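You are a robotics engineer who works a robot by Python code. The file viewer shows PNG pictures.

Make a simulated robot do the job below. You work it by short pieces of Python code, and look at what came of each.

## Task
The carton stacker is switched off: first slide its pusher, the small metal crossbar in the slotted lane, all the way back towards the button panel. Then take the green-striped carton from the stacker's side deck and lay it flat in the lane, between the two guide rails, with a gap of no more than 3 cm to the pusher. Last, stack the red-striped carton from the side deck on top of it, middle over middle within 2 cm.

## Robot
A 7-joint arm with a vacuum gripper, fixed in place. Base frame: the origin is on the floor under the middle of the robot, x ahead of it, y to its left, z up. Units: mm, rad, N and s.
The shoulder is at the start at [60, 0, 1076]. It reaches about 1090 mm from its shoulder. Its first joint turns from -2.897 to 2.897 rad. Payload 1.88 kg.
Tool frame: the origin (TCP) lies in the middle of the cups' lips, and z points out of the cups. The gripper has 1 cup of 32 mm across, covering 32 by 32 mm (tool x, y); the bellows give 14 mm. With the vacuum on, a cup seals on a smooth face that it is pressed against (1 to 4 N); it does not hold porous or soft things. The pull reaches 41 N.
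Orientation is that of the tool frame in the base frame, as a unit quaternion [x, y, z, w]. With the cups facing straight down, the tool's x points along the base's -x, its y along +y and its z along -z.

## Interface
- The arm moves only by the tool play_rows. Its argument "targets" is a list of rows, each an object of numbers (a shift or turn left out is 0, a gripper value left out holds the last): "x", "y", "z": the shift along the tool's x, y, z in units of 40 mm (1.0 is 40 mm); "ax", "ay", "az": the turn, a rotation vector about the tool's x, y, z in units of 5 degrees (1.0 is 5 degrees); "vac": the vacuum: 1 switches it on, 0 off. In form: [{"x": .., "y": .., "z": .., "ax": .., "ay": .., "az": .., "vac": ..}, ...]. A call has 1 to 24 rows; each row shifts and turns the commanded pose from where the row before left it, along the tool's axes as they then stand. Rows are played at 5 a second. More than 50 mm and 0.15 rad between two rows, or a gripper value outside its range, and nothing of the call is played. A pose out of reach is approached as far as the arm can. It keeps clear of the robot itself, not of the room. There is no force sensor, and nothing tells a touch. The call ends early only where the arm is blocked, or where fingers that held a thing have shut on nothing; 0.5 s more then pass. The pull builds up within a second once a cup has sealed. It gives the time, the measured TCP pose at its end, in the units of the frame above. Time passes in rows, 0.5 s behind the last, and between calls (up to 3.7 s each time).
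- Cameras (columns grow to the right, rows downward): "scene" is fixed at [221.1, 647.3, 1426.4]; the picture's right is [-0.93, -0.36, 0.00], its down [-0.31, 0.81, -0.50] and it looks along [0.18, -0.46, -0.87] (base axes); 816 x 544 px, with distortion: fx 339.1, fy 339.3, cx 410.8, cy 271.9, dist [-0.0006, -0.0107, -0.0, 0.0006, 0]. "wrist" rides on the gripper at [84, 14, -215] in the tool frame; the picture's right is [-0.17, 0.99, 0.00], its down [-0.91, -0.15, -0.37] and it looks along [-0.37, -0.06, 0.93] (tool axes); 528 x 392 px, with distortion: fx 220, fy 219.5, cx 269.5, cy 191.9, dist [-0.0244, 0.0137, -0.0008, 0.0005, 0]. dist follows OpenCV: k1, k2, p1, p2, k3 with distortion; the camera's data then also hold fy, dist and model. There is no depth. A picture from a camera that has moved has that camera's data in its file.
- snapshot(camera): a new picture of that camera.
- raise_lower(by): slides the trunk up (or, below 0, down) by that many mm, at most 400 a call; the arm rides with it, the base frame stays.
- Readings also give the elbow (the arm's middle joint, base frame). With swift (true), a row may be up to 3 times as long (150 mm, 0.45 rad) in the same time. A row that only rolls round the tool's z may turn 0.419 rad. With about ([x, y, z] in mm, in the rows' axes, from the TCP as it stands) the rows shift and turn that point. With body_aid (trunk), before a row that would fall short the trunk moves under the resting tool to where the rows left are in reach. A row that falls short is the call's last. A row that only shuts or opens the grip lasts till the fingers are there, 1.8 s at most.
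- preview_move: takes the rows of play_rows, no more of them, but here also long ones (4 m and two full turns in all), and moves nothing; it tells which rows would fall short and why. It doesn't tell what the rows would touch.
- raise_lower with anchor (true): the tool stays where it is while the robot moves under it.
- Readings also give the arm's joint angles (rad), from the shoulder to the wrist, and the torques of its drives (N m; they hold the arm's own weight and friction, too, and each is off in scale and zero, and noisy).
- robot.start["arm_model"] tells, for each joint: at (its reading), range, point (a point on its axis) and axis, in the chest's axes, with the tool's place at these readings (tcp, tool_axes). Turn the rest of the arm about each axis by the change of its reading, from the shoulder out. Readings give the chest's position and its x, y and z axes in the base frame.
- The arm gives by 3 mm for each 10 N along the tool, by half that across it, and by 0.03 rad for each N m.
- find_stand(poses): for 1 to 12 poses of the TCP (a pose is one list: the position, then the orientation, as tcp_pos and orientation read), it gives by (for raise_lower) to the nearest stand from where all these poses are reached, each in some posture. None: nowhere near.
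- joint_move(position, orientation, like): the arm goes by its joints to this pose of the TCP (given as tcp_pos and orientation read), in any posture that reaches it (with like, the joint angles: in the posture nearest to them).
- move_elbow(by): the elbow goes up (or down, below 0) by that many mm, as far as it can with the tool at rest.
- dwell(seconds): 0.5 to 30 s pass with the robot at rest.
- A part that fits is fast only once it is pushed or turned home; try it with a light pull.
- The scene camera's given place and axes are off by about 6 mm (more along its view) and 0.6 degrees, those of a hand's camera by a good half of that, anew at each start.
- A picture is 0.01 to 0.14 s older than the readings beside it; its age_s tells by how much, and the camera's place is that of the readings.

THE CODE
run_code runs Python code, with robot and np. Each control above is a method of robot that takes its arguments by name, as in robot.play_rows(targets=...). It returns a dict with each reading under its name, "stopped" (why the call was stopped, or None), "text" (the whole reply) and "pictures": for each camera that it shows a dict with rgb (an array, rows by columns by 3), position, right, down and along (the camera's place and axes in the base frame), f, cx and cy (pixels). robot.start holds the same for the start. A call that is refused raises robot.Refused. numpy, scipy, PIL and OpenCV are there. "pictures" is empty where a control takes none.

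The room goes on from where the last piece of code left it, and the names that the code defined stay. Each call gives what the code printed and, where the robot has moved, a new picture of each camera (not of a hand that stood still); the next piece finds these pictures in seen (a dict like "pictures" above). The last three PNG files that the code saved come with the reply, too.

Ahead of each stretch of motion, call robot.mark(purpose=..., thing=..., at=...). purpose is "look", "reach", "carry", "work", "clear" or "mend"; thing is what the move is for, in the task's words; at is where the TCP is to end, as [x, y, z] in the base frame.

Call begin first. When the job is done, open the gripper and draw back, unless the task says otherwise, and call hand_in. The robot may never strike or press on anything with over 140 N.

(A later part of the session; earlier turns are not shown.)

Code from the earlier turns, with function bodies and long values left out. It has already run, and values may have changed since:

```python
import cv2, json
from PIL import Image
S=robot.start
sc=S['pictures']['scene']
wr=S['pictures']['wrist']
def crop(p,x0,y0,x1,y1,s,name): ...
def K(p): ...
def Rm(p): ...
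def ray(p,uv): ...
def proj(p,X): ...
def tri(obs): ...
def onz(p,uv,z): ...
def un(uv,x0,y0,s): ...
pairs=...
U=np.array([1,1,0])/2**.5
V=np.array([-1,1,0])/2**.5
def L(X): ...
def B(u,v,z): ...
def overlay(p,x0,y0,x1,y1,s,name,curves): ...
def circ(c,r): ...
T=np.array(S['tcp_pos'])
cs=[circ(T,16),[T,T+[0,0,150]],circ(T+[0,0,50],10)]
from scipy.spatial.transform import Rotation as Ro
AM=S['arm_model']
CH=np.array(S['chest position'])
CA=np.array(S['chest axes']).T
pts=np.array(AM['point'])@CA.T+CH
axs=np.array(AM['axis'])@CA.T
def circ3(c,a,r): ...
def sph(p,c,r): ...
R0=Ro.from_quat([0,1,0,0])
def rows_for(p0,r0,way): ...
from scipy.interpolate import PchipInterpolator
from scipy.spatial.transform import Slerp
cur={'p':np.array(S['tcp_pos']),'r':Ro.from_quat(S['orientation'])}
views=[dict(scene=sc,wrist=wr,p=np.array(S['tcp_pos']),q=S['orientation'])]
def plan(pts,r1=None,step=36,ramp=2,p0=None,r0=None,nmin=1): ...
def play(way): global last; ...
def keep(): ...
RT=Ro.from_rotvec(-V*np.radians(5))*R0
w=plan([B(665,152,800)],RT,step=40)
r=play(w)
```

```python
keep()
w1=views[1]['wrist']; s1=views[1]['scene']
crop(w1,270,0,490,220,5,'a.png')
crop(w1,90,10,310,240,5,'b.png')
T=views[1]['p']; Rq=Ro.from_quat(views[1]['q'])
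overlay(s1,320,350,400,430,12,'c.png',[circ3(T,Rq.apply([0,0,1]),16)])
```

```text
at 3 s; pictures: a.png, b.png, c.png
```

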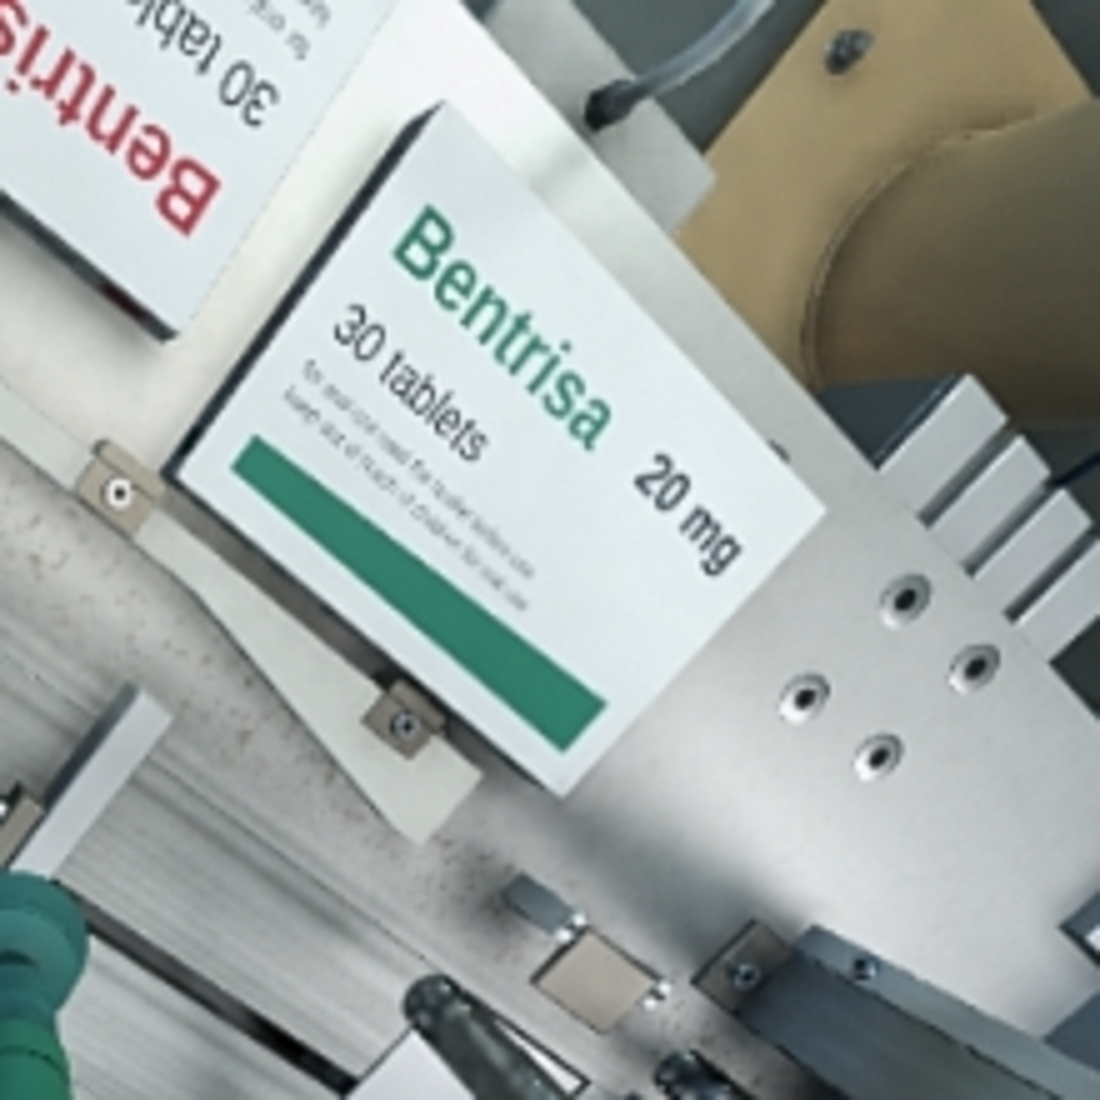

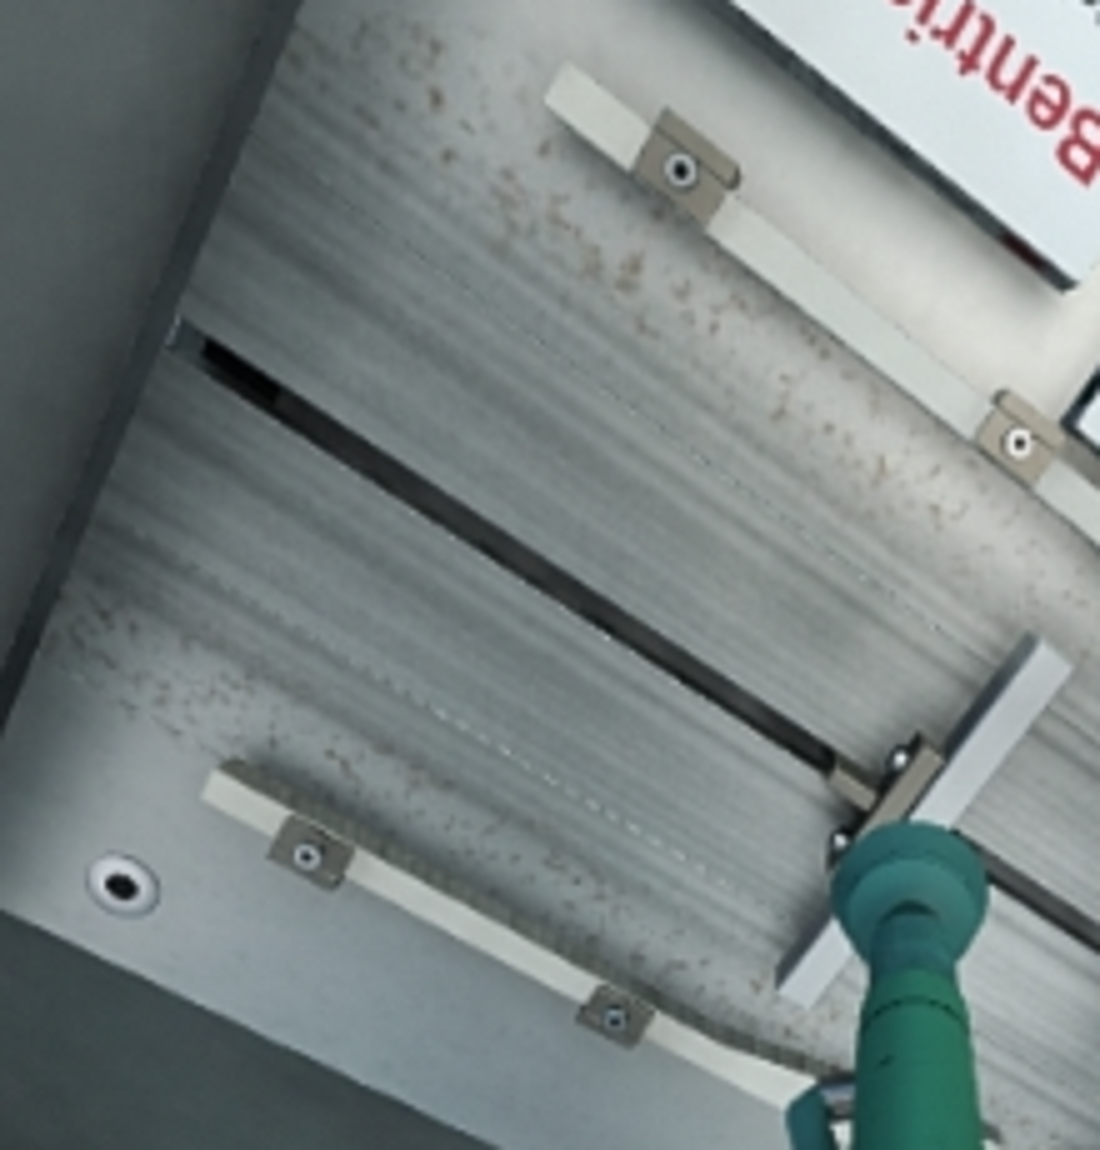

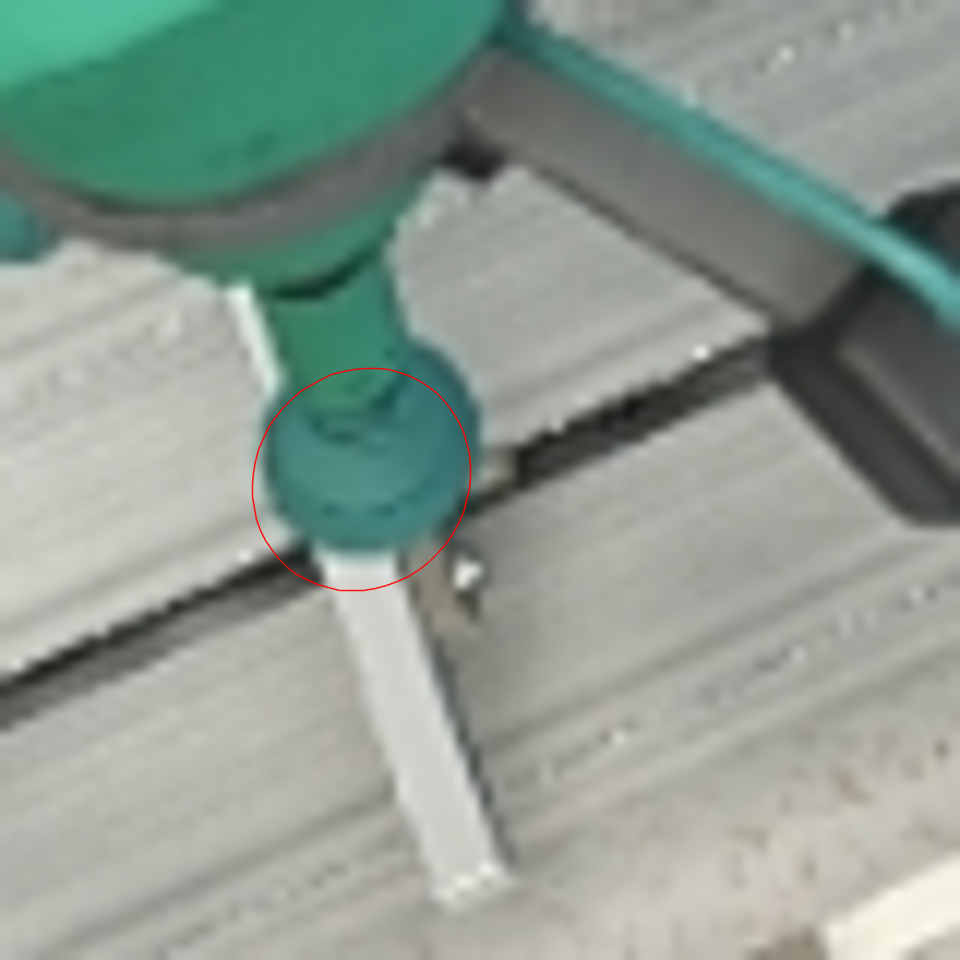

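```python
from scipy.optimize import least_squares
OBS={}
def add(name,cam,vi,uv): OBS.setdefault(name,[]).append((cam,vi,uv))
for k,(a,b) in pairs.items():
    if k in('plate','slotend'): continue
    add(k,'scene',0,un(a,230,270,4)); add(k,'wrist',0,un(b,250,70,5))
for k,a in dict(g2=(229,467),g4=(253,434),g1=(564,753),g3=(608,704),gc2=(176,480),gc3=(446,101),gc1=(562,797),gc4=(827,510),s1=(404,724),s2=(119,492),hole1=(805,699),hole2=(878,757),rc1=(180,334),p3=(174,716),p4=(139,688),post=(744,974)).items(): add(k,'wrist',1,un(a,270,0,5))
for k,a in dict(s3=(681,170),s5=(615,1018),s6=(307,856),hole0=(122,885),p1=(806,1010),p2=(779,988)).items(): add(k,'wrist',1,un(a,90,10,5))
for k,a in dict(s6=(643,227),hole0=(679,139),post=(108,917),gc4=(388,1040)).items(): add(k,'scene',0,un(a,230,270,4))
add('hole0','wrist',0,un((249,631),225,160,10))
add('bolt','wrist',0,un((970,53),250,70,5)); add('bolt','wrist',1,un((848,51),270,0,5))
CUP=[('wrist',0,un((473,282),225,160,10)),('scene',0,un((273,803),480,240,10)),('scene',1,un((373,443),320,350,12))]
def corr(p,c):
    R=Rm(p); q=dict(p); q['position']=np.array(p['position'])+R@c[:3]; R2=R@Ro.from_rotvec(c[3:]).as_matrix()
    q['right'],q['down'],q['along']=R2.T; return q
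def BA(show=True):
    global CAL,PT
    names=[k for k in OBS if len(OBS[k])>1]
    X0=np.array([tri([(views[v][c],uv) for c,v,uv in OBS[k]])[0] for k in names])
    def res(x,det=False):
        cal={'scene':x[:6]*[1,1,1,.001,.001,.001],'wrist':x[6:12]*[1,1,1,.001,.001,.001]}; X=dict(zip(names,x[12:].reshape(-1,3)))
        cams={(c,i):corr(v[c],cal[c]) for i,v in enumerate(views) for c in cal}
        out=[x[:6]/[4,4,7,7,7,7],x[6:12]/[2.5,2.5,4,4.5,4.5,4.5]];d={}
        for k in names:
            d[k]=[proj(cams[c,v],X[k])[0]-uv for c,v,uv in OBS[k]]; out+=[e/.35 for e in d[k]]
        d['cup']=[proj(cams[c,v],views[v]['p'])[0]-uv for c,v,uv in CUP]; out+=[e/.35 for e in d['cup']]
        for grp in (['s1','s2','s3','s4','s5','s6'],['hole0','hole1','hole2'],['g1','g2','g3','g4','gc1','gc2','gc3','gc4','r1','r2','r3','r4','rc1','rc2','rc3'],['p1','p2','p3','p4']):
            z=np.array([X[k][2] for k in grp]); out.append((z-z.mean())/.5)
        return (cal,X,d) if det else np.concatenate(out)
    sol=least_squares(res,np.r_[np.zeros(12),X0.ravel()],loss='soft_l1',f_scale=1.5,max_nfev=25)
    CAL,PT,d=res(sol.x,True); sd=np.sqrt(np.diag(np.linalg.inv(sol.jac.T@sol.jac)))
    print(sol.x[:12],sd[:12],sol.cost)
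    if show:
        for i,k in enumerate(names): print(k,L(PT[k]),sd[12+3*i:15+3*i],np.round([np.linalg.norm(e) for e in d[k]],1))
        print(d['cup'])
def C(cam,i): return corr(views[i][cam],CAL[cam])
BA()
```

```text
[ 0.9  4.7 -2.1  1.1 -0.4  7.6 -2.8  1.9  3.  -6.9  1.6  0.2] [2.3 1.9 2.  3.7 3.7 2.4 0.6 0.6 1.6 2.  1.2 2.6] 47.51545243030925
r1 [503.3 342.8 740.5] [0.8 1.  1.9] [0.1 0.1]
r2 [503.6 327.8 740.7] [0.9 1.  2. ] [0.4 0.5]
r3 [618.7 347.  740.4] [0.8 0.9 2. ] [0.3 0.4]
r4 [619.1 338.2 740.7] [0.8 0.9 2. ] [0.3 0.5]
g1 [772.9 254.3 740.5] [0.9 0.8 2. ] [0.1 0.2 0.1]
g2 [656.6 254.5 740.7] [0.7 0.7 2. ] [0.3 0.6 0.2]
g3 [772.4 269.5 740.6] [0.9 0.8 2. ] [0.1 0.3 0.1]
g4 [656.7 262.9 740.5] [0.7 0.7 2. ] [0.3 0.1 0.2]
s1 [735.4 235.6 733.5] [0.9 0.8 2.2] [0.3 0.3 0.1]
s2 [640.3 236.1 733.2] [0.8 0.7 2.2] [0.3 0.6 0.1]
s3 [549.8 236.6 733.3] [0.7 0.8 2.2] [0.3 0.6 0.3]
s4 [733.8  49.5 733.2] [1.3 0.9 2.2] [0.3 0.6]
s5 [639.4  50.  733.4] [1.1 0.8 2.2] [0.2 0.1 0.2]
p1 [682.3  82.3 734.7] [1.2 0.7 2.4] [0.5 0.1 0.4]
p2 [672.4  83.8 734.5] [1.2 0.7 2.4] [0.3 0.3 0.2]
p3 [683.8 202.5 734.7] [0.9 0.7 2.4] [0.2 0.6 0.4]
p4 [672.8 203.3 734.5] [0.9 0.8 2.4] [0.6 0.6 0.4]
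panelscrew [454.2 308.9 802. ] [0.7 0.8 2.5] [0. 0.]
yel1 [422.4 239.  804.9] [0.8 0.9 2.8] [0.2 0.2]
yel2 [421.9 302.2 806. ] [0.9 0.9 3.1] [0.5 0.6]
hole1 [832.5 307.6 720. ] [1.1 1.  2.2] [0.2 0.2 0.1]
hole2 [865.2 310.  720. ] [1.1 1.1 2.2] [0.  0.2 0.1]
rc1 [630.5 268.2 740.6] [0.7 0.7 2. ] [0.4 0.4 0. ]
rc2 [497.3 264.7 740.5] [0.8 0.9 2. ] [0.2 0.2]
rc3 [494.8 350.  740.4] [0.8 1.5 2. ] [0.9 1.4]
gc1 [781.  245.9 740.6] [0.9 0.8 2. ] [0.1 0.4 0.2]
gc2 [648.2 245.6 740.4] [0.8 0.7 2. ] [0.4 0.4 0.4]
gc3 [648.5 332.7 740.3] [0.7 0.8 1.9] [0.4 1.2 0. ]
gc4 [781.2 332.1 740.8] [0.9 1.  2. ] [0.3 0.3]
post [881.5 241.7 727.4] [1.4 1.1 2.5] [0.1 0.1]
s6 [549.   49.5 733.4] [1.  1.1 2.2] [0.2 0.5]
hole0 [509.    5.3 720. ] [1.1 1.1 2.2] [0.3 0.4 0.1]
bolt [1019.3  850.3   20.3] [ 1.9  7.3 10.1] [0.2 0.2]
[array([-0.6,  0.2]), array([0.1, 0.2]), array([-0.3,  0.7])]
at 3 s; pictures: none, as the robot has not moved
```

```python
c1=C('wrist',1)
print('slot end',[L(onz(c1,un(a,90,10,5),720)) for a in [(180,316),(168,350)]],'tab',[L(onz(c1,un(a,90,10,5),728)) for a in [(838,765),(828,785)]])
print('rail ends',[L(onz(c1,un(a,90,10,5),731)) for a in [(543,101),(221,768)]])
robot.mark(purpose='reach',thing='pusher',at=[float(x) for x in B(706,144,727)])
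w=plan([B(697,146,775),B(706,144.5,750),B(706,144.5,727)],step=20); print([L(x[0]) for x in w])
r=play(w)
```

```text
slot end [array([471.5, 148.3, 720. ]), array([471.9, 140.2, 720. ])] tab [array([650.7, 146.2, 728. ]), array([651.6, 140.1, 728. ])]
rail ends [array([520.4, 230.4, 731. ]), array([521.2,  58.7, 731. ])]
[array([669.5, 151.1, 798.1]), array([679.9, 149.2, 792.3]), array([693.9, 146.6, 779.5]), array([703.2, 145. , 762.9]), array([706. , 144.5, 744.1]), array([706. , 144.5, 732. ]), array([706. , 144.5, 727. ])]
clock: 5.3
tcp_pos: [397.9, 601.4, 727.8]
orientation: [0.0, 0.999, 0.032, 0.03]
joint angles: [-1.068, 0.82, 0.363, 1.084, -0.274, 0.918, 0.846]
joint torques: [0.28, -26.66, -17.52, -9.17, 0.02, -0.06, -0.07]
elbow: [224.9, 304.0, 1249.5]
joints allow a turn about the tool's z of: [2.094, -3.84]
trunk travel left (down, up): [-519.0, 71.0]
chest position: [-0.0, 0.6, 1074.8]
chest axes: [[1.0, 0.0, -0.0003], [0.0, 1.0, -0.0016], [0.0003, 0.0016, 1.0]]
cmd L [706.  144.5 727. ] meas L [706.6 143.9 727.8] stopped None
at 5 s; pictures: scene, wrist
```

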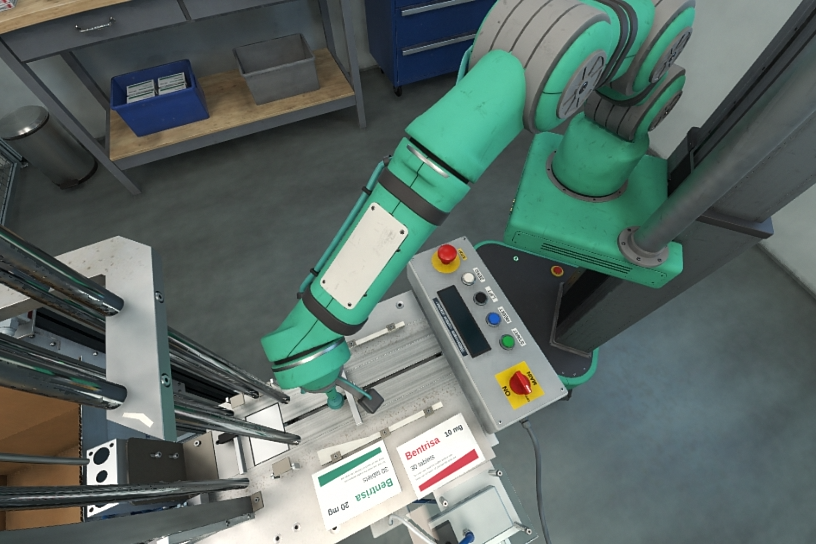

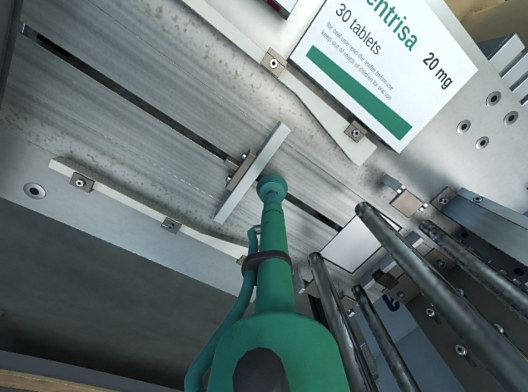

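```python
keep(); c2=C('wrist',2)
overlay(c2,260,0,520,220,5,'a.png',[])
overlay(c2,0,0,300,250,4,'b.png',[])
for k in PT:
    q=proj(c2,PT[k])[0]; print(k,(q-[260,0]+.5)*5-.5,(q+.5)*4-.5)
```

```text
r1 [ -816.9 -3680.8] [  386.4 -2944.8]
r2 [ -805.8 -2749.1] [  395.2 -2199.4]
r3 [ 487.6 -778.7] [1429.9 -623.1]
r4 [ 432.6 -664.7] [1386.  -531.9]
g1 [699.3 695.7] [1599.4  556.5]
g2 [221.9 261. ] [1217.4  208.7]
g3 [761.3 625.4] [1649.   500.2]
g4 [256.8 208.8] [1245.4  166.9]
s1 [474.2 655.5] [1419.2  524.3]
s2 [ 62.  306.2] [1089.5  244.9]
s3 [-478.5 -153.9] [ 657.1 -123.2]
s4 [ -77.7 1307. ] [ 977.7 1045.5]
s5 [-453.1 1125.8] [677.4 900.6]
p1 [-199.2 1114.3] [880.5 891.3]
p2 [-236.7 1087.3] [850.5 869.7]
p3 [149.5 643. ] [1159.5  514.3]
p4 [103.  602.6] [1122.3  482. ]
panelscrew [-124901.7 -272628.4] [ -98881.5 -218102.8]
yel1 [-66594.3 -72463.4] [-52235.5 -57970.9]
yel2 [-1758518.5 -3102089.2] [-1405774.9 -2481671.5]
hole1 [1019.5  626.6] [1855.5  501.2]
hole2 [1112.3  707.5] [1929.7  565.9]
rc1 [142.   43.6] [1153.5   34.8]
rc2 [ -948.4 -1044. ] [ 281.2 -835.3]
rc3 [-1094.2 -5054.9] [  164.5 -4044. ]
gc1 [693.4 756.8] [1594.6  605.3]
gc2 [143.3 277.8] [1154.5  222.1]
gc3 [ 557.8 -368.5] [1486.1 -294.9]
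gc4 [1090.7  335.8] [1912.5  268.6]
post [918.7 998.7] [1774.9  798.9]
s6 [-907.9  909.3] [313.6 727.3]
hole0 [-1142.8   949.8] [125.6 759.8]
bolt [954.9 -47. ] [1803.8  -37.7]
at 5 s; pictures: a.png, b.png
```

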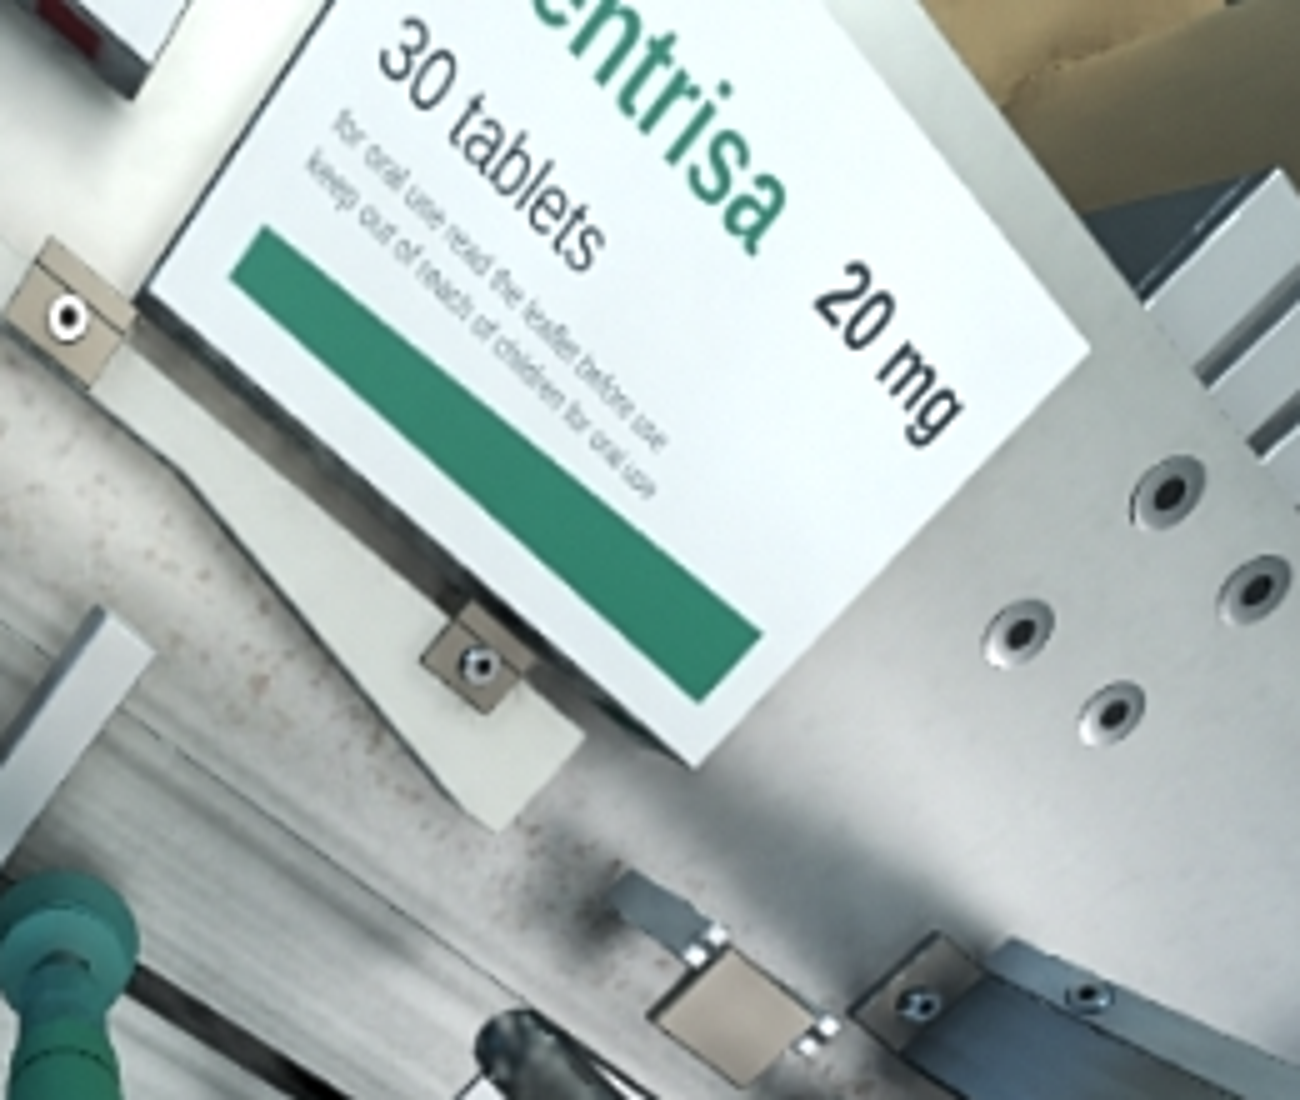

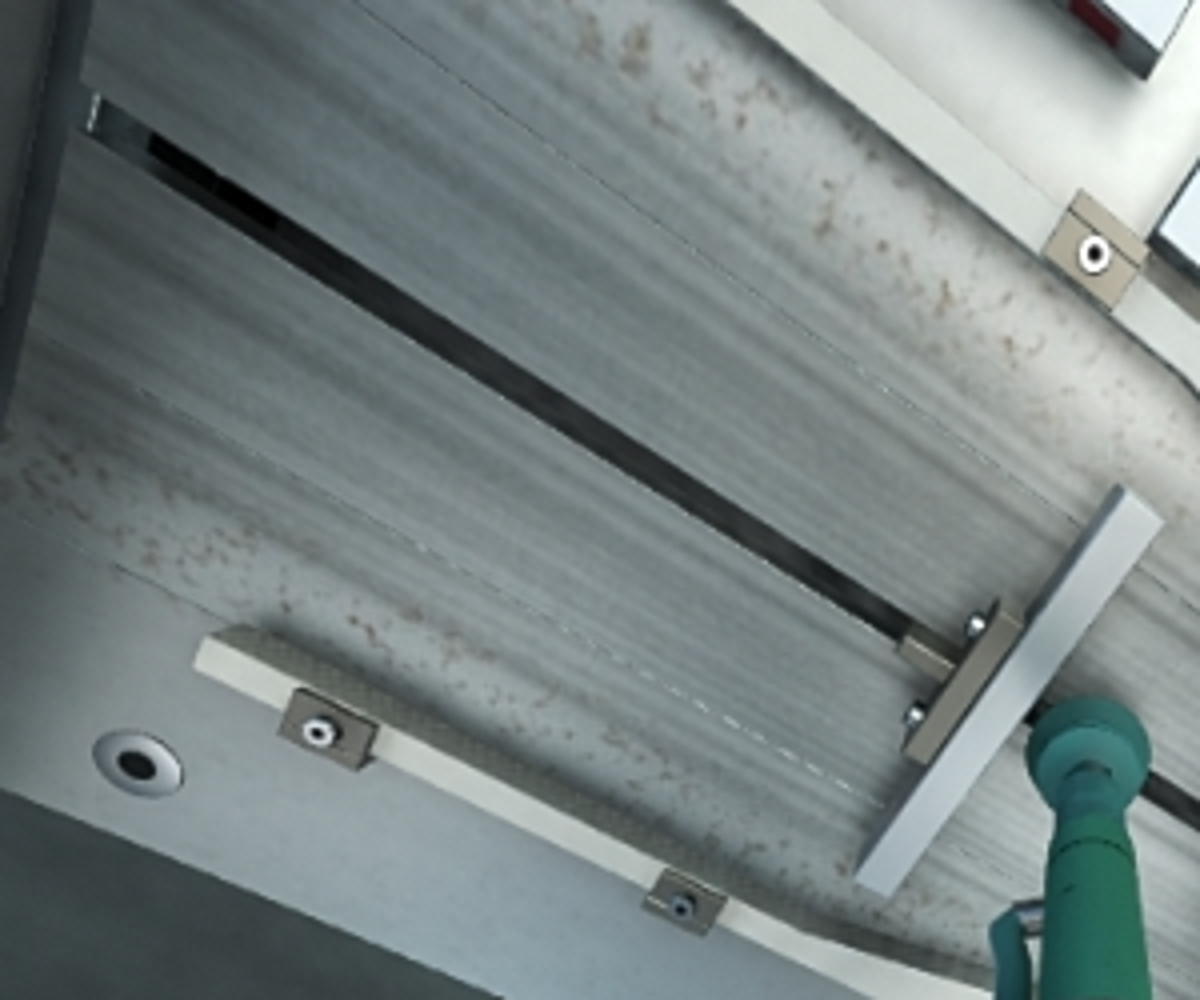

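```python
for k,a in dict(g1=(699,704),g2=(228,275),g3=(764,633),g4=(264,224),s1=(481,665),s2=(68,317),p3=(156,653),p4=(107,610),hole1=(1020,633),hole2=(1113,713),rc1=(151,62),gc1=(695,768),gc2=(149,291),gc4=(1092,347),post=(922,1005)).items(): add(k,'wrist',2,un(a,260,0,5))
for k,a in dict(s5=(682,908),s6=(319,733),hole0=(136,764),p1=(887,897),p2=(855,879)).items(): add(k,'wrist',2,un(a,0,0,4))
def pj(p,X):
    c=(np.atleast_2d(X)-p['position'])@Rm(p); x=c[:,0]/c[:,2]; y=c[:,1]/c[:,2]; k1,k2,p1,p2,k3=p['dist']; r2=x*x+y*y; f=1+k1*r2+k2*r2*r2
    return np.c_[p['f']*(x*f+2*p1*x*y+p2*(r2+2*x*x))+p['cx'],p['fy']*(y*f+p1*(r2+2*y*y)+2*p2*x*y)+p['cy']]
def BA(show=True):
    global CAL,PT,DV
    names=[k for k in OBS if len(OBS[k])>1]; nv=len(views); o=12+6*nv
    X0=np.array([PT[k] if k in PT else tri([(views[v][c],uv) for c,v,uv in OBS[k]])[0] for k in names]); m=np.array([1,1,1,.001,.001,.001])
    def res(x,det=False):
        cal={'scene':x[:6]*m,'wrist':x[6:12]*m}; X=dict(zip(names,x[o:].reshape(-1,3))); dv=x[12:o].reshape(-1,6)
        cams={(c,i):corr(v[c],cal[c]) for i,v in enumerate(views) for c in cal}
        for i,v in enumerate(views):
            q=cams['wrist',i]; R=Ro.from_rotvec(dv[i,3:]*.001).as_matrix()
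            q['position']=v['p']+dv[i,:3]+R@(q['position']-v['p'])
            for a in('right','down','along'): q[a]=R@q[a]
        out=[x[:6]/[4,4,7,7,7,7],x[6:12]/[2.5,2.5,4,4.5,4.5,4.5],(dv/[.7,.7,.7,1.5,1.5,1.5]).ravel()];d={}
        for k in names:
            d[k]=[pj(cams[c,v],X[k])[0]-uv for c,v,uv in OBS[k]]; out+=[e/.3 for e in d[k]]
        d['cup']=[pj(cams[c,v],views[v]['p']+dv[v,:3])[0]-uv for c,v,uv in CUP]; out+=[e/.3 for e in d['cup']]
        for grp in (['s1','s2','s3','s4','s5','s6'],['hole0','hole1','hole2'],['g1','g2','g3','g4','gc1','gc2','gc3','gc4','r1','r2','r3','r4','rc1','rc2','rc3'],['p1','p2','p3','p4']):
            z=np.array([X[k][2] for k in grp]); out.append((z-z.mean())/.5)
        return (cal,X,d,dv) if det else np.concatenate(out)
    sol=least_squares(res,np.r_[np.zeros(o),X0.ravel()],loss='soft_l1',f_scale=1.5,max_nfev=30)
    CAL,PT,d,DV=res(sol.x,True); sd=np.sqrt(np.diag(np.linalg.inv(sol.jac.T@sol.jac)))
    print(sol.x[:12],sd[:12],sol.cost); print(DV)
    if show:
        for i,k in enumerate(names): print(k,L(PT[k]),sd[o+3*i:o+3+3*i],np.round([np.linalg.norm(e) for e in d[k]],1))
        print(d['cup'])
BA()
```

```text
[ 0.6  4.7 -3.4  1.8 -0.9  7.3 -2.8  1.9  2.6 -7.   1.  -0.4] [2.3 2.  2.4 3.6 3.7 3.2 0.6 0.7 1.6 2.8 1.9 3.1] 72.41010226472955
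[[ 0.3  0.   0.5  0.2 -0.1  0.3]
 [ 0.7  0.4 -0.2 -0.3 -0.5  0.1]
 [-1.1 -0.5 -0.3  0.2  0.2 -0.2]]
r1 [503.5 342.7 739.7] [1.  1.  1.8] [0. 0.]
r2 [503.8 327.7 739.9] [1.1 1.1 1.8] [0.4 0.6]
r3 [619.3 347.  739.5] [1.  1.  1.8] [0.2 0.3]
r4 [619.6 338.1 739.9] [1.  1.  1.8] [0.3 0.6]
g1 [773.8 254.1 739.5] [1.2 1.  1.8] [0.2 0.3 0.1 0.3]
g2 [657.3 254.3 739.8] [1.  0.8 1.8] [0.3 0.7 0.2 0. ]
g3 [773.3 269.5 739.8] [1.2 1.  1.8] [0.  0.4 0.2 0.2]
g4 [657.5 262.8 739.6] [1.  0.8 1.8] [0.2 0.1 0.3 0.1]
s1 [736.1 235.4 734. ] [1.1 0.9 1.9] [0.3 0.2 0.1 0.2]
s2 [640.7 235.9 733.6] [0.9 0.8 1.9] [0.3 0.7 0.1 0.1]
s3 [550.3 236.3 733.7] [0.9 0.8 1.9] [0.3 0.6 0.2]
s4 [734.5  49.2 733.6] [1.5 1.1 1.9] [0.3 0.7]
s5 [640.   49.5 733.9] [1.2 0.9 1.9] [0.2 0.2 0.2 0.2]
p1 [683.2  81.9 734.7] [1.3 0.8 2. ] [0.6 0.2 0.2 0.2]
p2 [673.3  82.9 734.6] [1.3 0.8 2. ] [0.1 0.5 0.5 0.5]
p3 [684.5 202.3 734.8] [1.  0.8 2. ] [0.2 0.6 0.3 0.1]
p4 [673.  203.1 734.7] [1.  0.8 2.1] [0.8 0.7 0.2 0.2]
panelscrew [454.4 308.8 801.6] [0.9 1.  2.2] [0. 0.]
yel1 [422.5 238.7 804.5] [0.9 1.  2.5] [0.2 0.2]
yel2 [421.9 302.1 805.5] [1.1 1.  2.8] [0.5 0.6]
hole1 [833.5 307.7 719.1] [1.4 1.3 1.9] [0.1 0.3 0.2 0.2]
hole2 [866.3 310.2 719. ] [1.5 1.4 1.9] [0.1 0.3 0.2 0.2]
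rc1 [631.3 268.1 739.7] [0.9 0.8 1.8] [0.5 0.4 0.2 0.2]
rc2 [497.5 264.5 739.7] [1.  1.  1.8] [0.1 0.2]
rc3 [495.  350.  739.5] [1.1 1.5 1.8] [0.8 1.3]
gc1 [782.3 245.5 739.7] [1.2 1.  1.8] [0.3 0.5 0.1 0.3]
gc2 [648.8 245.4 739.6] [0.9 0.8 1.8] [0.3 0.4 0.4 0.1]
gc3 [649.1 332.8 739.4] [1.  1.  1.8] [0.3 1.2 0. ]
gc4 [782.1 332.2 740.1] [1.2 1.2 1.8] [0.2 0.3 0. ]
post [882.5 241.6 727.1] [1.7 1.3 2.1] [0.2 0.2 0.1]
s6 [549.3  49.3 733.9] [1.1 1.1 1.9] [0.1 0.6 0.1]
hole0 [509.2   4.4 718.9] [1.2 1.2 1.9] [0.2 0.5 0.2 0.2]
bolt [1021.9  853.2   13.7] [ 3.1 10.  13.5] [0.1 0.1]
[array([-0.5,  0.1]), array([0.1, 0.1]), array([-0.3,  0.8])]
at 5 s; pictures: none, as the robot has not moved
```

```python
robot.mark(purpose='work',thing='pusher',at=[float(x) for x in B(521,144,726)])
us=[702,697,690,680,666,650,634,618,602,588,576,567,562]
r=play([(B(u,144,726),RT,None) for u in us])
```

```text
clock: 8.4
tcp_pos: [301.7, 503.0, 729.3]
orientation: [-0.001, 0.999, 0.036, 0.034]
joint angles: [-1.14, 0.44, 0.579, 1.508, -0.213, 0.602, 1.033]
joint torques: [-3.9, -16.88, -10.33, -2.0, 1.0, 2.34, -0.04]
elbow: [174.1, 250.5, 1326.6]
joints allow a turn about the tool's z of: [1.92, -4.014]
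trunk travel left (down, up): [-519.0, 71.0]
chest position: [0.1, 0.4, 1074.8]
chest axes: [[1.0, 0.0002, -0.0005], [-0.0002, 1.0, -0.0016], [0.0005, 0.0016, 1.0]]
cmd L [562. 144. 726.] meas L [569.  142.3 729.3] stopped None
at 8 s; pictures: scene, wrist
```

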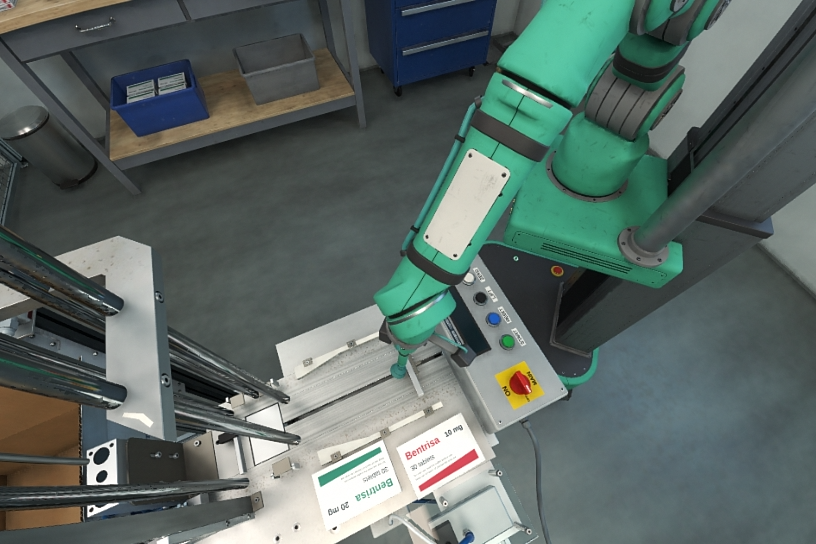

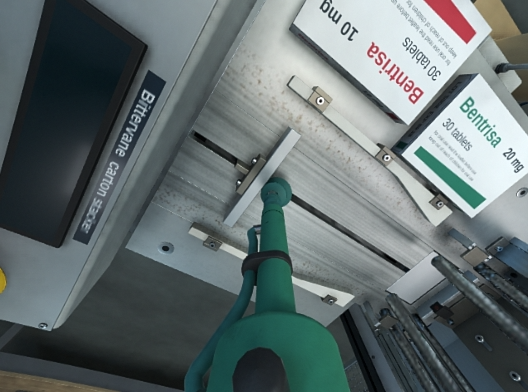

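```python
i=keep(); c3=C('wrist',i)
def fk(q):
    P=np.array(AM['point']);A=np.array(AM['axis']);t=np.array(AM['tcp']); P=P.copy();A=A.copy()
    for j in range(7):
        R=Ro.from_rotvec(A[j]/np.linalg.norm(A[j])*(q[j]-AM['at'][j]))
        t=P[j]+R.apply(t-P[j])
        for k in range(j+1,7): P[k]=P[j]+R.apply(P[k]-P[j]);A[k]=R.apply(A[k])
    return P,A,t
def Ju(r):
    P,A,t=fk(r['joint angles']); J=np.cross(A,t-P)/1000; return np.array([L(j) for j in J])
with np.printoptions(precision=3): print(Ju(last), np.array(last['joint torques'])/Ju(last)[:,0])
T=views[i]['p']
overlay(c3,170,100,330,260,7,'a.png',[circ3(T,Ro.from_quat(last['orientation']).apply([0,0,1]),16)])
overlay(C('scene',i),370,325,470,415,10,'b.png',[circ(T,16)])
overlay(c3,280,0,528,225,5,'c.png',[])
```

```text
[[ 0.185 -0.525 -0.   ]
 [-0.323 -0.119 -0.556]
 [-0.491 -0.181 -0.472]
 [-0.557 -0.206 -0.283]
 [-0.059  0.14  -0.005]
 [-0.255 -0.066 -0.026]
 [ 0.    -0.     0.   ]] [  -21.11     52.29     21.036     3.59    -16.834    -9.164 -1233.455]
at 8 s; pictures: a.png, b.png, c.png
```

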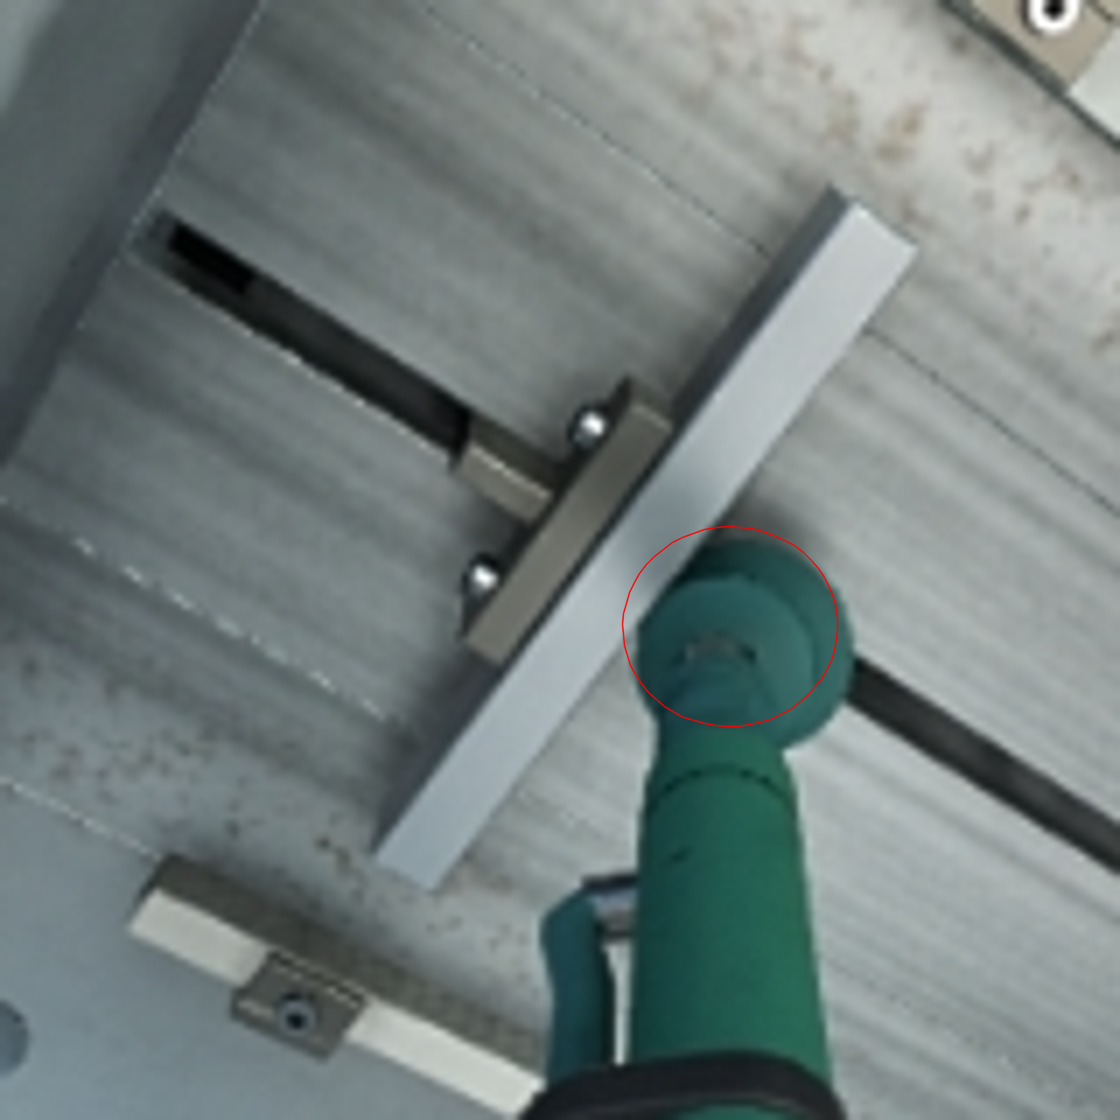

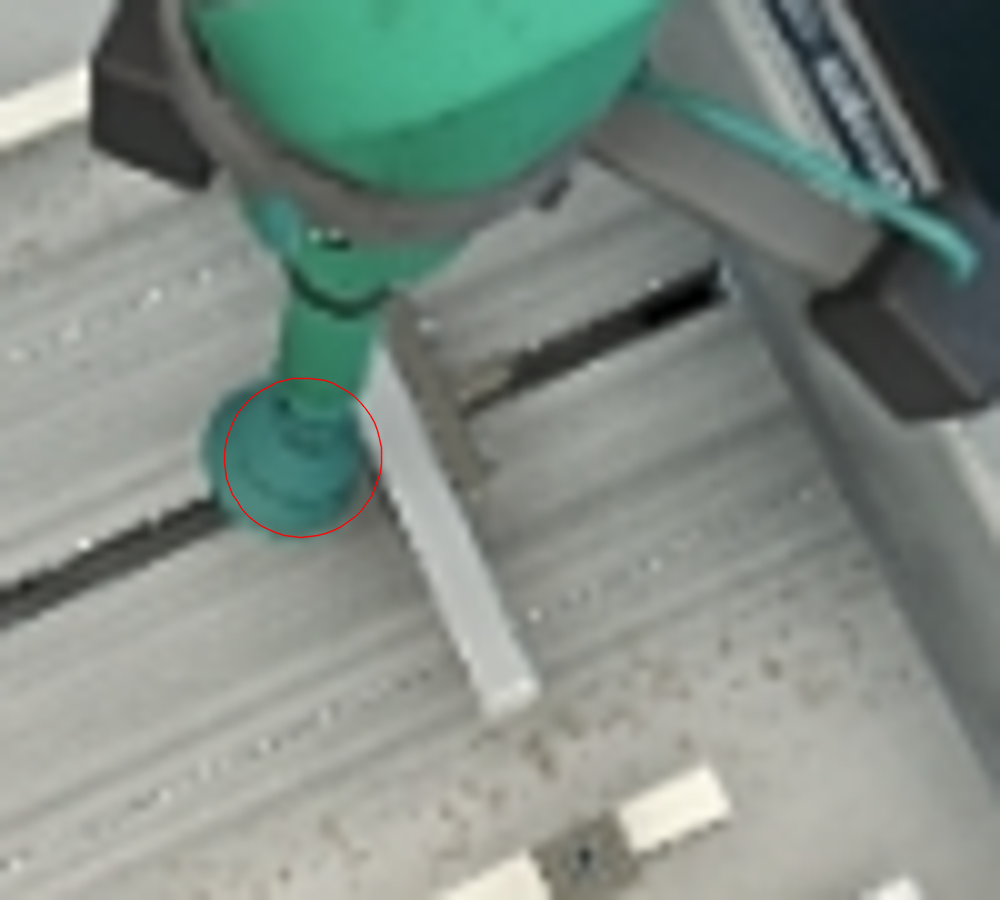

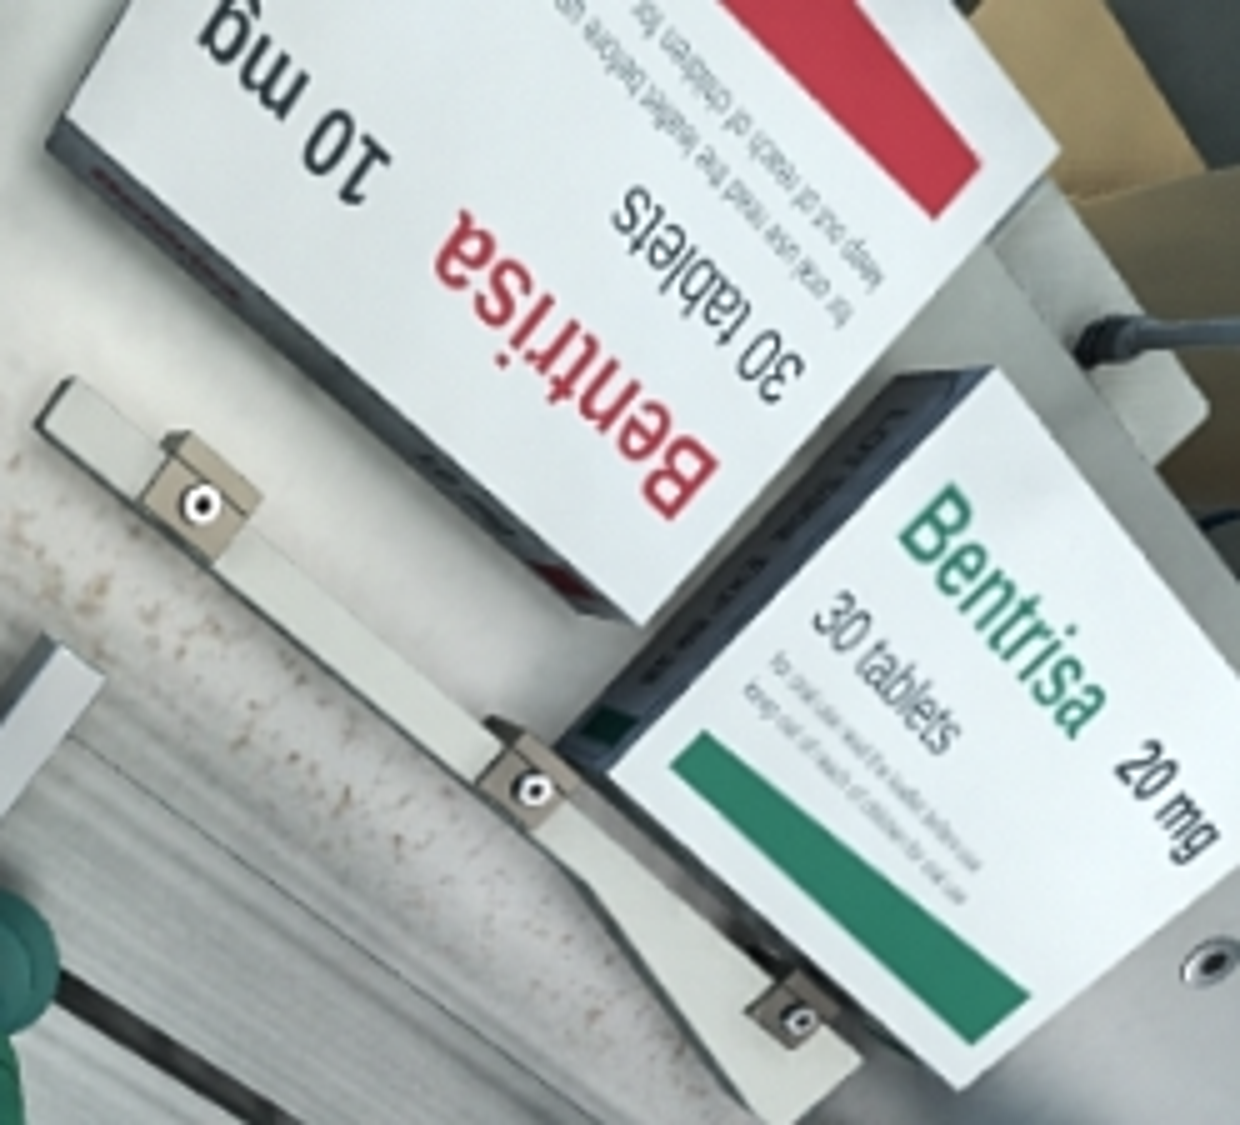

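```python
for k,a in dict(g1=(973,1047),g2=(669,766),g3=(1032,995),g4=(703,729),s1=(800,1019),s2=(535,790),s3=(203,505),hole1=(1214,962),rc1=(641,627),rc2=(67,116),gc1=(959,1091),gc2=(609,773),gc3=(996,366),r3=(983,165),r4=(935,221),rc4=(1060,149)).items(): add(k,'wrist',3,un(a,280,0,5))
add('s6','wrist',3,un((296,1012),170,100,7)); add('rc4','scene',0,un((753,920),230,270,4))
BA()
c3=C('wrist',3)
print('pusher front',[L(onz(c3,un(a,170,100,7),734.7)) for a in [(919,249),(431,892)]])
print('tab',[L(onz(c3,un(a,170,100,7),719)) for a in [(472,411),(448,462)]])
print('slot end',[L(onz(c3,un(a,170,100,7),719)) for a in [(160,203),(135,248)]])
```

```text
[ 1.   5.4 -4.   3.4 -1.8  6.7 -2.6  1.4  2.1 -9.   0.2 -1.8] [2.3 1.9 2.3 3.4 3.7 3.1 0.6 0.6 1.6 2.3 1.8 3. ] 86.32554958356053
[[ 0.1 -0.1  0.4  0.1  0.1  0.5]
 [ 0.9  0.3 -0.5 -0.2 -0.5  0.3]
 [-0.7 -0.6 -0.6  0.3  0.  -0.3]
 [-0.1  0.3  0.8 -0.2 -0.1 -0.3]]
r1 [503.2 342.6 738.8] [1.  1.  1.8] [0. 0.]
r2 [503.6 327.5 739. ] [1.  1.  1.8] [0.4 0.6]
r3 [619.4 346.9 738.7] [0.9 1.  1.7] [0.1 0.4 0.1]
r4 [619.7 337.9 739. ] [0.9 1.  1.7] [0.4 0.6 0.1]
g1 [774.1 254.  738.8] [1.1 1.  1.7] [0.1 0.3 0.1 0.3 0.1]
g2 [657.3 254.2 739. ] [0.9 0.8 1.7] [0.3 0.7 0.1 0.1 0.2]
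g3 [773.6 269.6 738.9] [1.1 1.  1.7] [0.1 0.4 0.3 0.2 0.1]
g4 [657.5 262.8 738.6] [0.9 0.8 1.7] [0.1 0.2 0.2 0.1 0.1]
s1 [735.6 235.3 735.1] [1.  0.9 1.8] [0.2 0.1 0.3 0.1 0.2]
s2 [640.7 235.5 735. ] [0.9 0.7 1.8] [0.3 1.1 0.1 0.1 0.4]
s3 [550.5 235.8 734.8] [0.8 0.7 1.8] [0.2 0.9 0.3 0.3]
s4 [734.5  49.3 734.6] [1.4 1.1 1.8] [0.3 0.8]
s5 [640.   49.6 734.8] [1.1 0.8 1.8] [0.2 0.2 0.2 0.2]
p1 [683.3  81.6 734.7] [1.2 0.8 2. ] [0.6 0.2 0.2 0.2]
p2 [673.4  82.6 734.7] [1.2 0.8 2. ] [0.1 0.5 0.5 0.5]
p3 [684.5 202.1 734.8] [1.  0.8 2. ] [0.2 0.6 0.3 0.1]
p4 [673.  202.9 734.7] [0.9 0.7 2. ] [0.9 0.7 0.2 0.2]
panelscrew [454.  308.6 801. ] [0.9 0.9 2.2] [0. 0.]
yel1 [422.2 238.4 804.1] [0.9 0.9 2.5] [0.2 0.2]
yel2 [421.5 301.9 804.9] [1.  1.  2.8] [0.5 0.6]
hole1 [833.5 307.7 718.7] [1.3 1.2 1.9] [0.  0.3 0.2 0.2 0.1]
hole2 [866.4 310.2 718.6] [1.4 1.3 1.9] [0.1 0.3 0.2 0.2]
rc1 [631.2 268.  738.7] [0.8 0.8 1.7] [0.6 0.4 0.2 0.2 0.2]
rc2 [497.  263.8 738.7] [0.8 0.8 1.8] [0.1 0.3 0.1]
rc3 [494.6 349.8 738.6] [1.  1.5 1.8] [0.9 1.3]
gc1 [782.7 245.4 738.8] [1.2 1.  1.7] [0.4 0.5 0.2 0.2 0.2]
gc2 [648.7 245.5 738.7] [0.9 0.7 1.7] [0.2 0.3 0.6 0.2 0.7]
gc3 [648.8 333.  738.4] [0.9 0.9 1.7] [0.3 1.1 0.3 0.5]
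gc4 [782.3 332.4 739.3] [1.2 1.2 1.8] [0.2 0.4 0.1]
post [882.7 241.6 726.8] [1.6 1.3 2.1] [0.2 0.1 0.1]
s6 [549.5  49.4 734.6] [1.  0.9 1.8] [0.3 0.5 0.  0.3]
hole0 [509.1   3.5 718.8] [1.  1.1 1.8] [0.1 0.5 0.3 0.2]
bolt [1022.7  853.6    9. ] [ 3.   9.9 13.4] [0.2 0.1]
rc4 [628.4 355.9 738. ] [0.9 1.  1.8] [0. 0.]
[array([-0.5,  0.2]), array([0.1, 0.1]), array([-0.3,  0.8])]
pusher front [array([555.3, 202.4, 734.7]), array([555. ,  81.7, 734.7])]
tab [array([520.8, 146.4, 719. ]), array([522. , 137.8, 719. ])]
slot end [array([470.7, 147.4, 719. ]), array([470.8, 140.1, 719. ])]
at 8 s; pictures: none, as the robot has not moved
```

```python
robot.mark(purpose='work',thing='pusher',at=[float(x) for x in B(521,144,726)])
for us in ([556,548,540,533],[527,521]):
    r=play([(B(u,144.5,724),RT,None) for u in us])
    lag=L(r['tcp_pos'])[0]-us[-1]
    if r['stopped'] or lag>9.5 or r['joint torques'][5]>3.2: break
```

```text
clock: 9.7
tcp_pos: [284.3, 486.6, 731.2]
orientation: [-0.003, 0.999, 0.04, 0.036]
joint angles: [-1.157, 0.379, 0.613, 1.574, -0.211, 0.548, 1.075]
joint torques: [-7.43, -11.99, -4.62, 4.08, 1.94, 5.01, 0.0]
elbow: [167.1, 238.9, 1337.3]
joints allow a turn about the tool's z of: [1.92, -4.014]
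trunk travel left (down, up): [-519.0, 71.0]
chest position: [0.4, 2.5, 1075.3]
chest axes: [[1.0, -0.0002, -0.0011], [0.0002, 1.0, -0.0018], [0.0011, 0.0018, 1.0]]
cmd L [533.  144.5 724. ] meas L [545.1 143.  731.2] stopped None
at 10 s; pictures: scene, wrist
```

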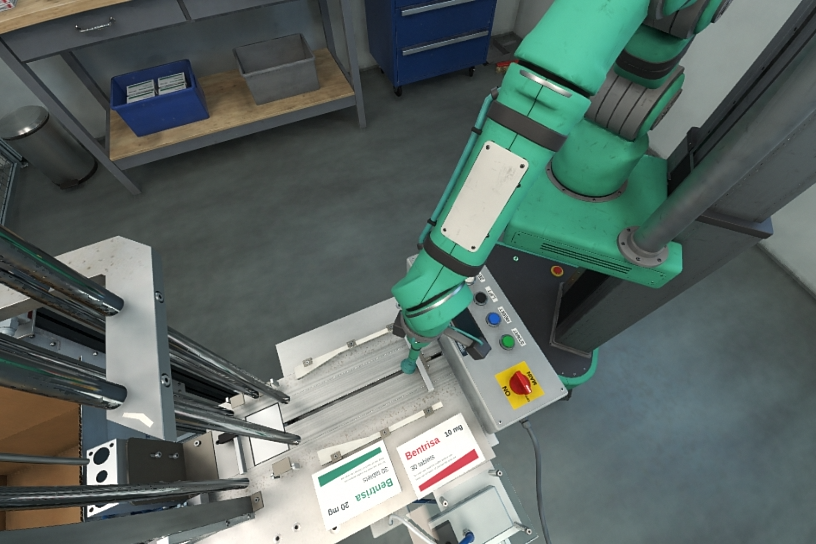

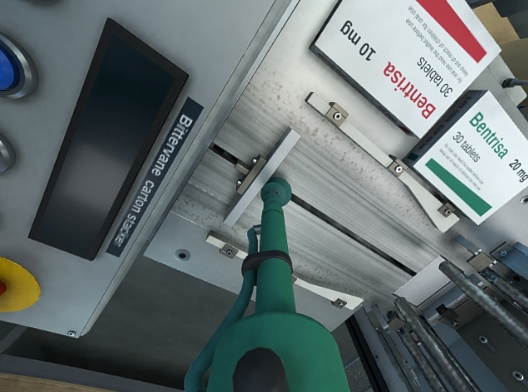

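```python
i=keep(); c4=C('wrist',i)
overlay(c4,170,100,330,260,7,'a.png',[])
overlay(C('scene',i),370,325,470,415,10,'b.png',[])
with np.printoptions(precision=3): print(Ju(last), np.array(last['joint torques'])/Ju(last)[:,0])
print('pusher front',[L(onz(c4,un(a,170,100,7),734.7)) for a in [(919,249),(431,892)]])
```

```text
[[ 0.185 -0.501 -0.   ]
 [-0.32  -0.124 -0.534]
 [-0.492 -0.191 -0.461]
 [-0.562 -0.219 -0.273]
 [-0.058  0.127 -0.005]
 [-0.252 -0.077 -0.028]
 [ 0.    -0.     0.   ]] [-40.242  37.439   9.392  -7.257 -33.35  -19.877   0.   ]
pusher front [array([535.1, 203.3, 734.7]), array([535. ,  81.6, 734.7])]
at 10 s; pictures: a.png, b.png
```

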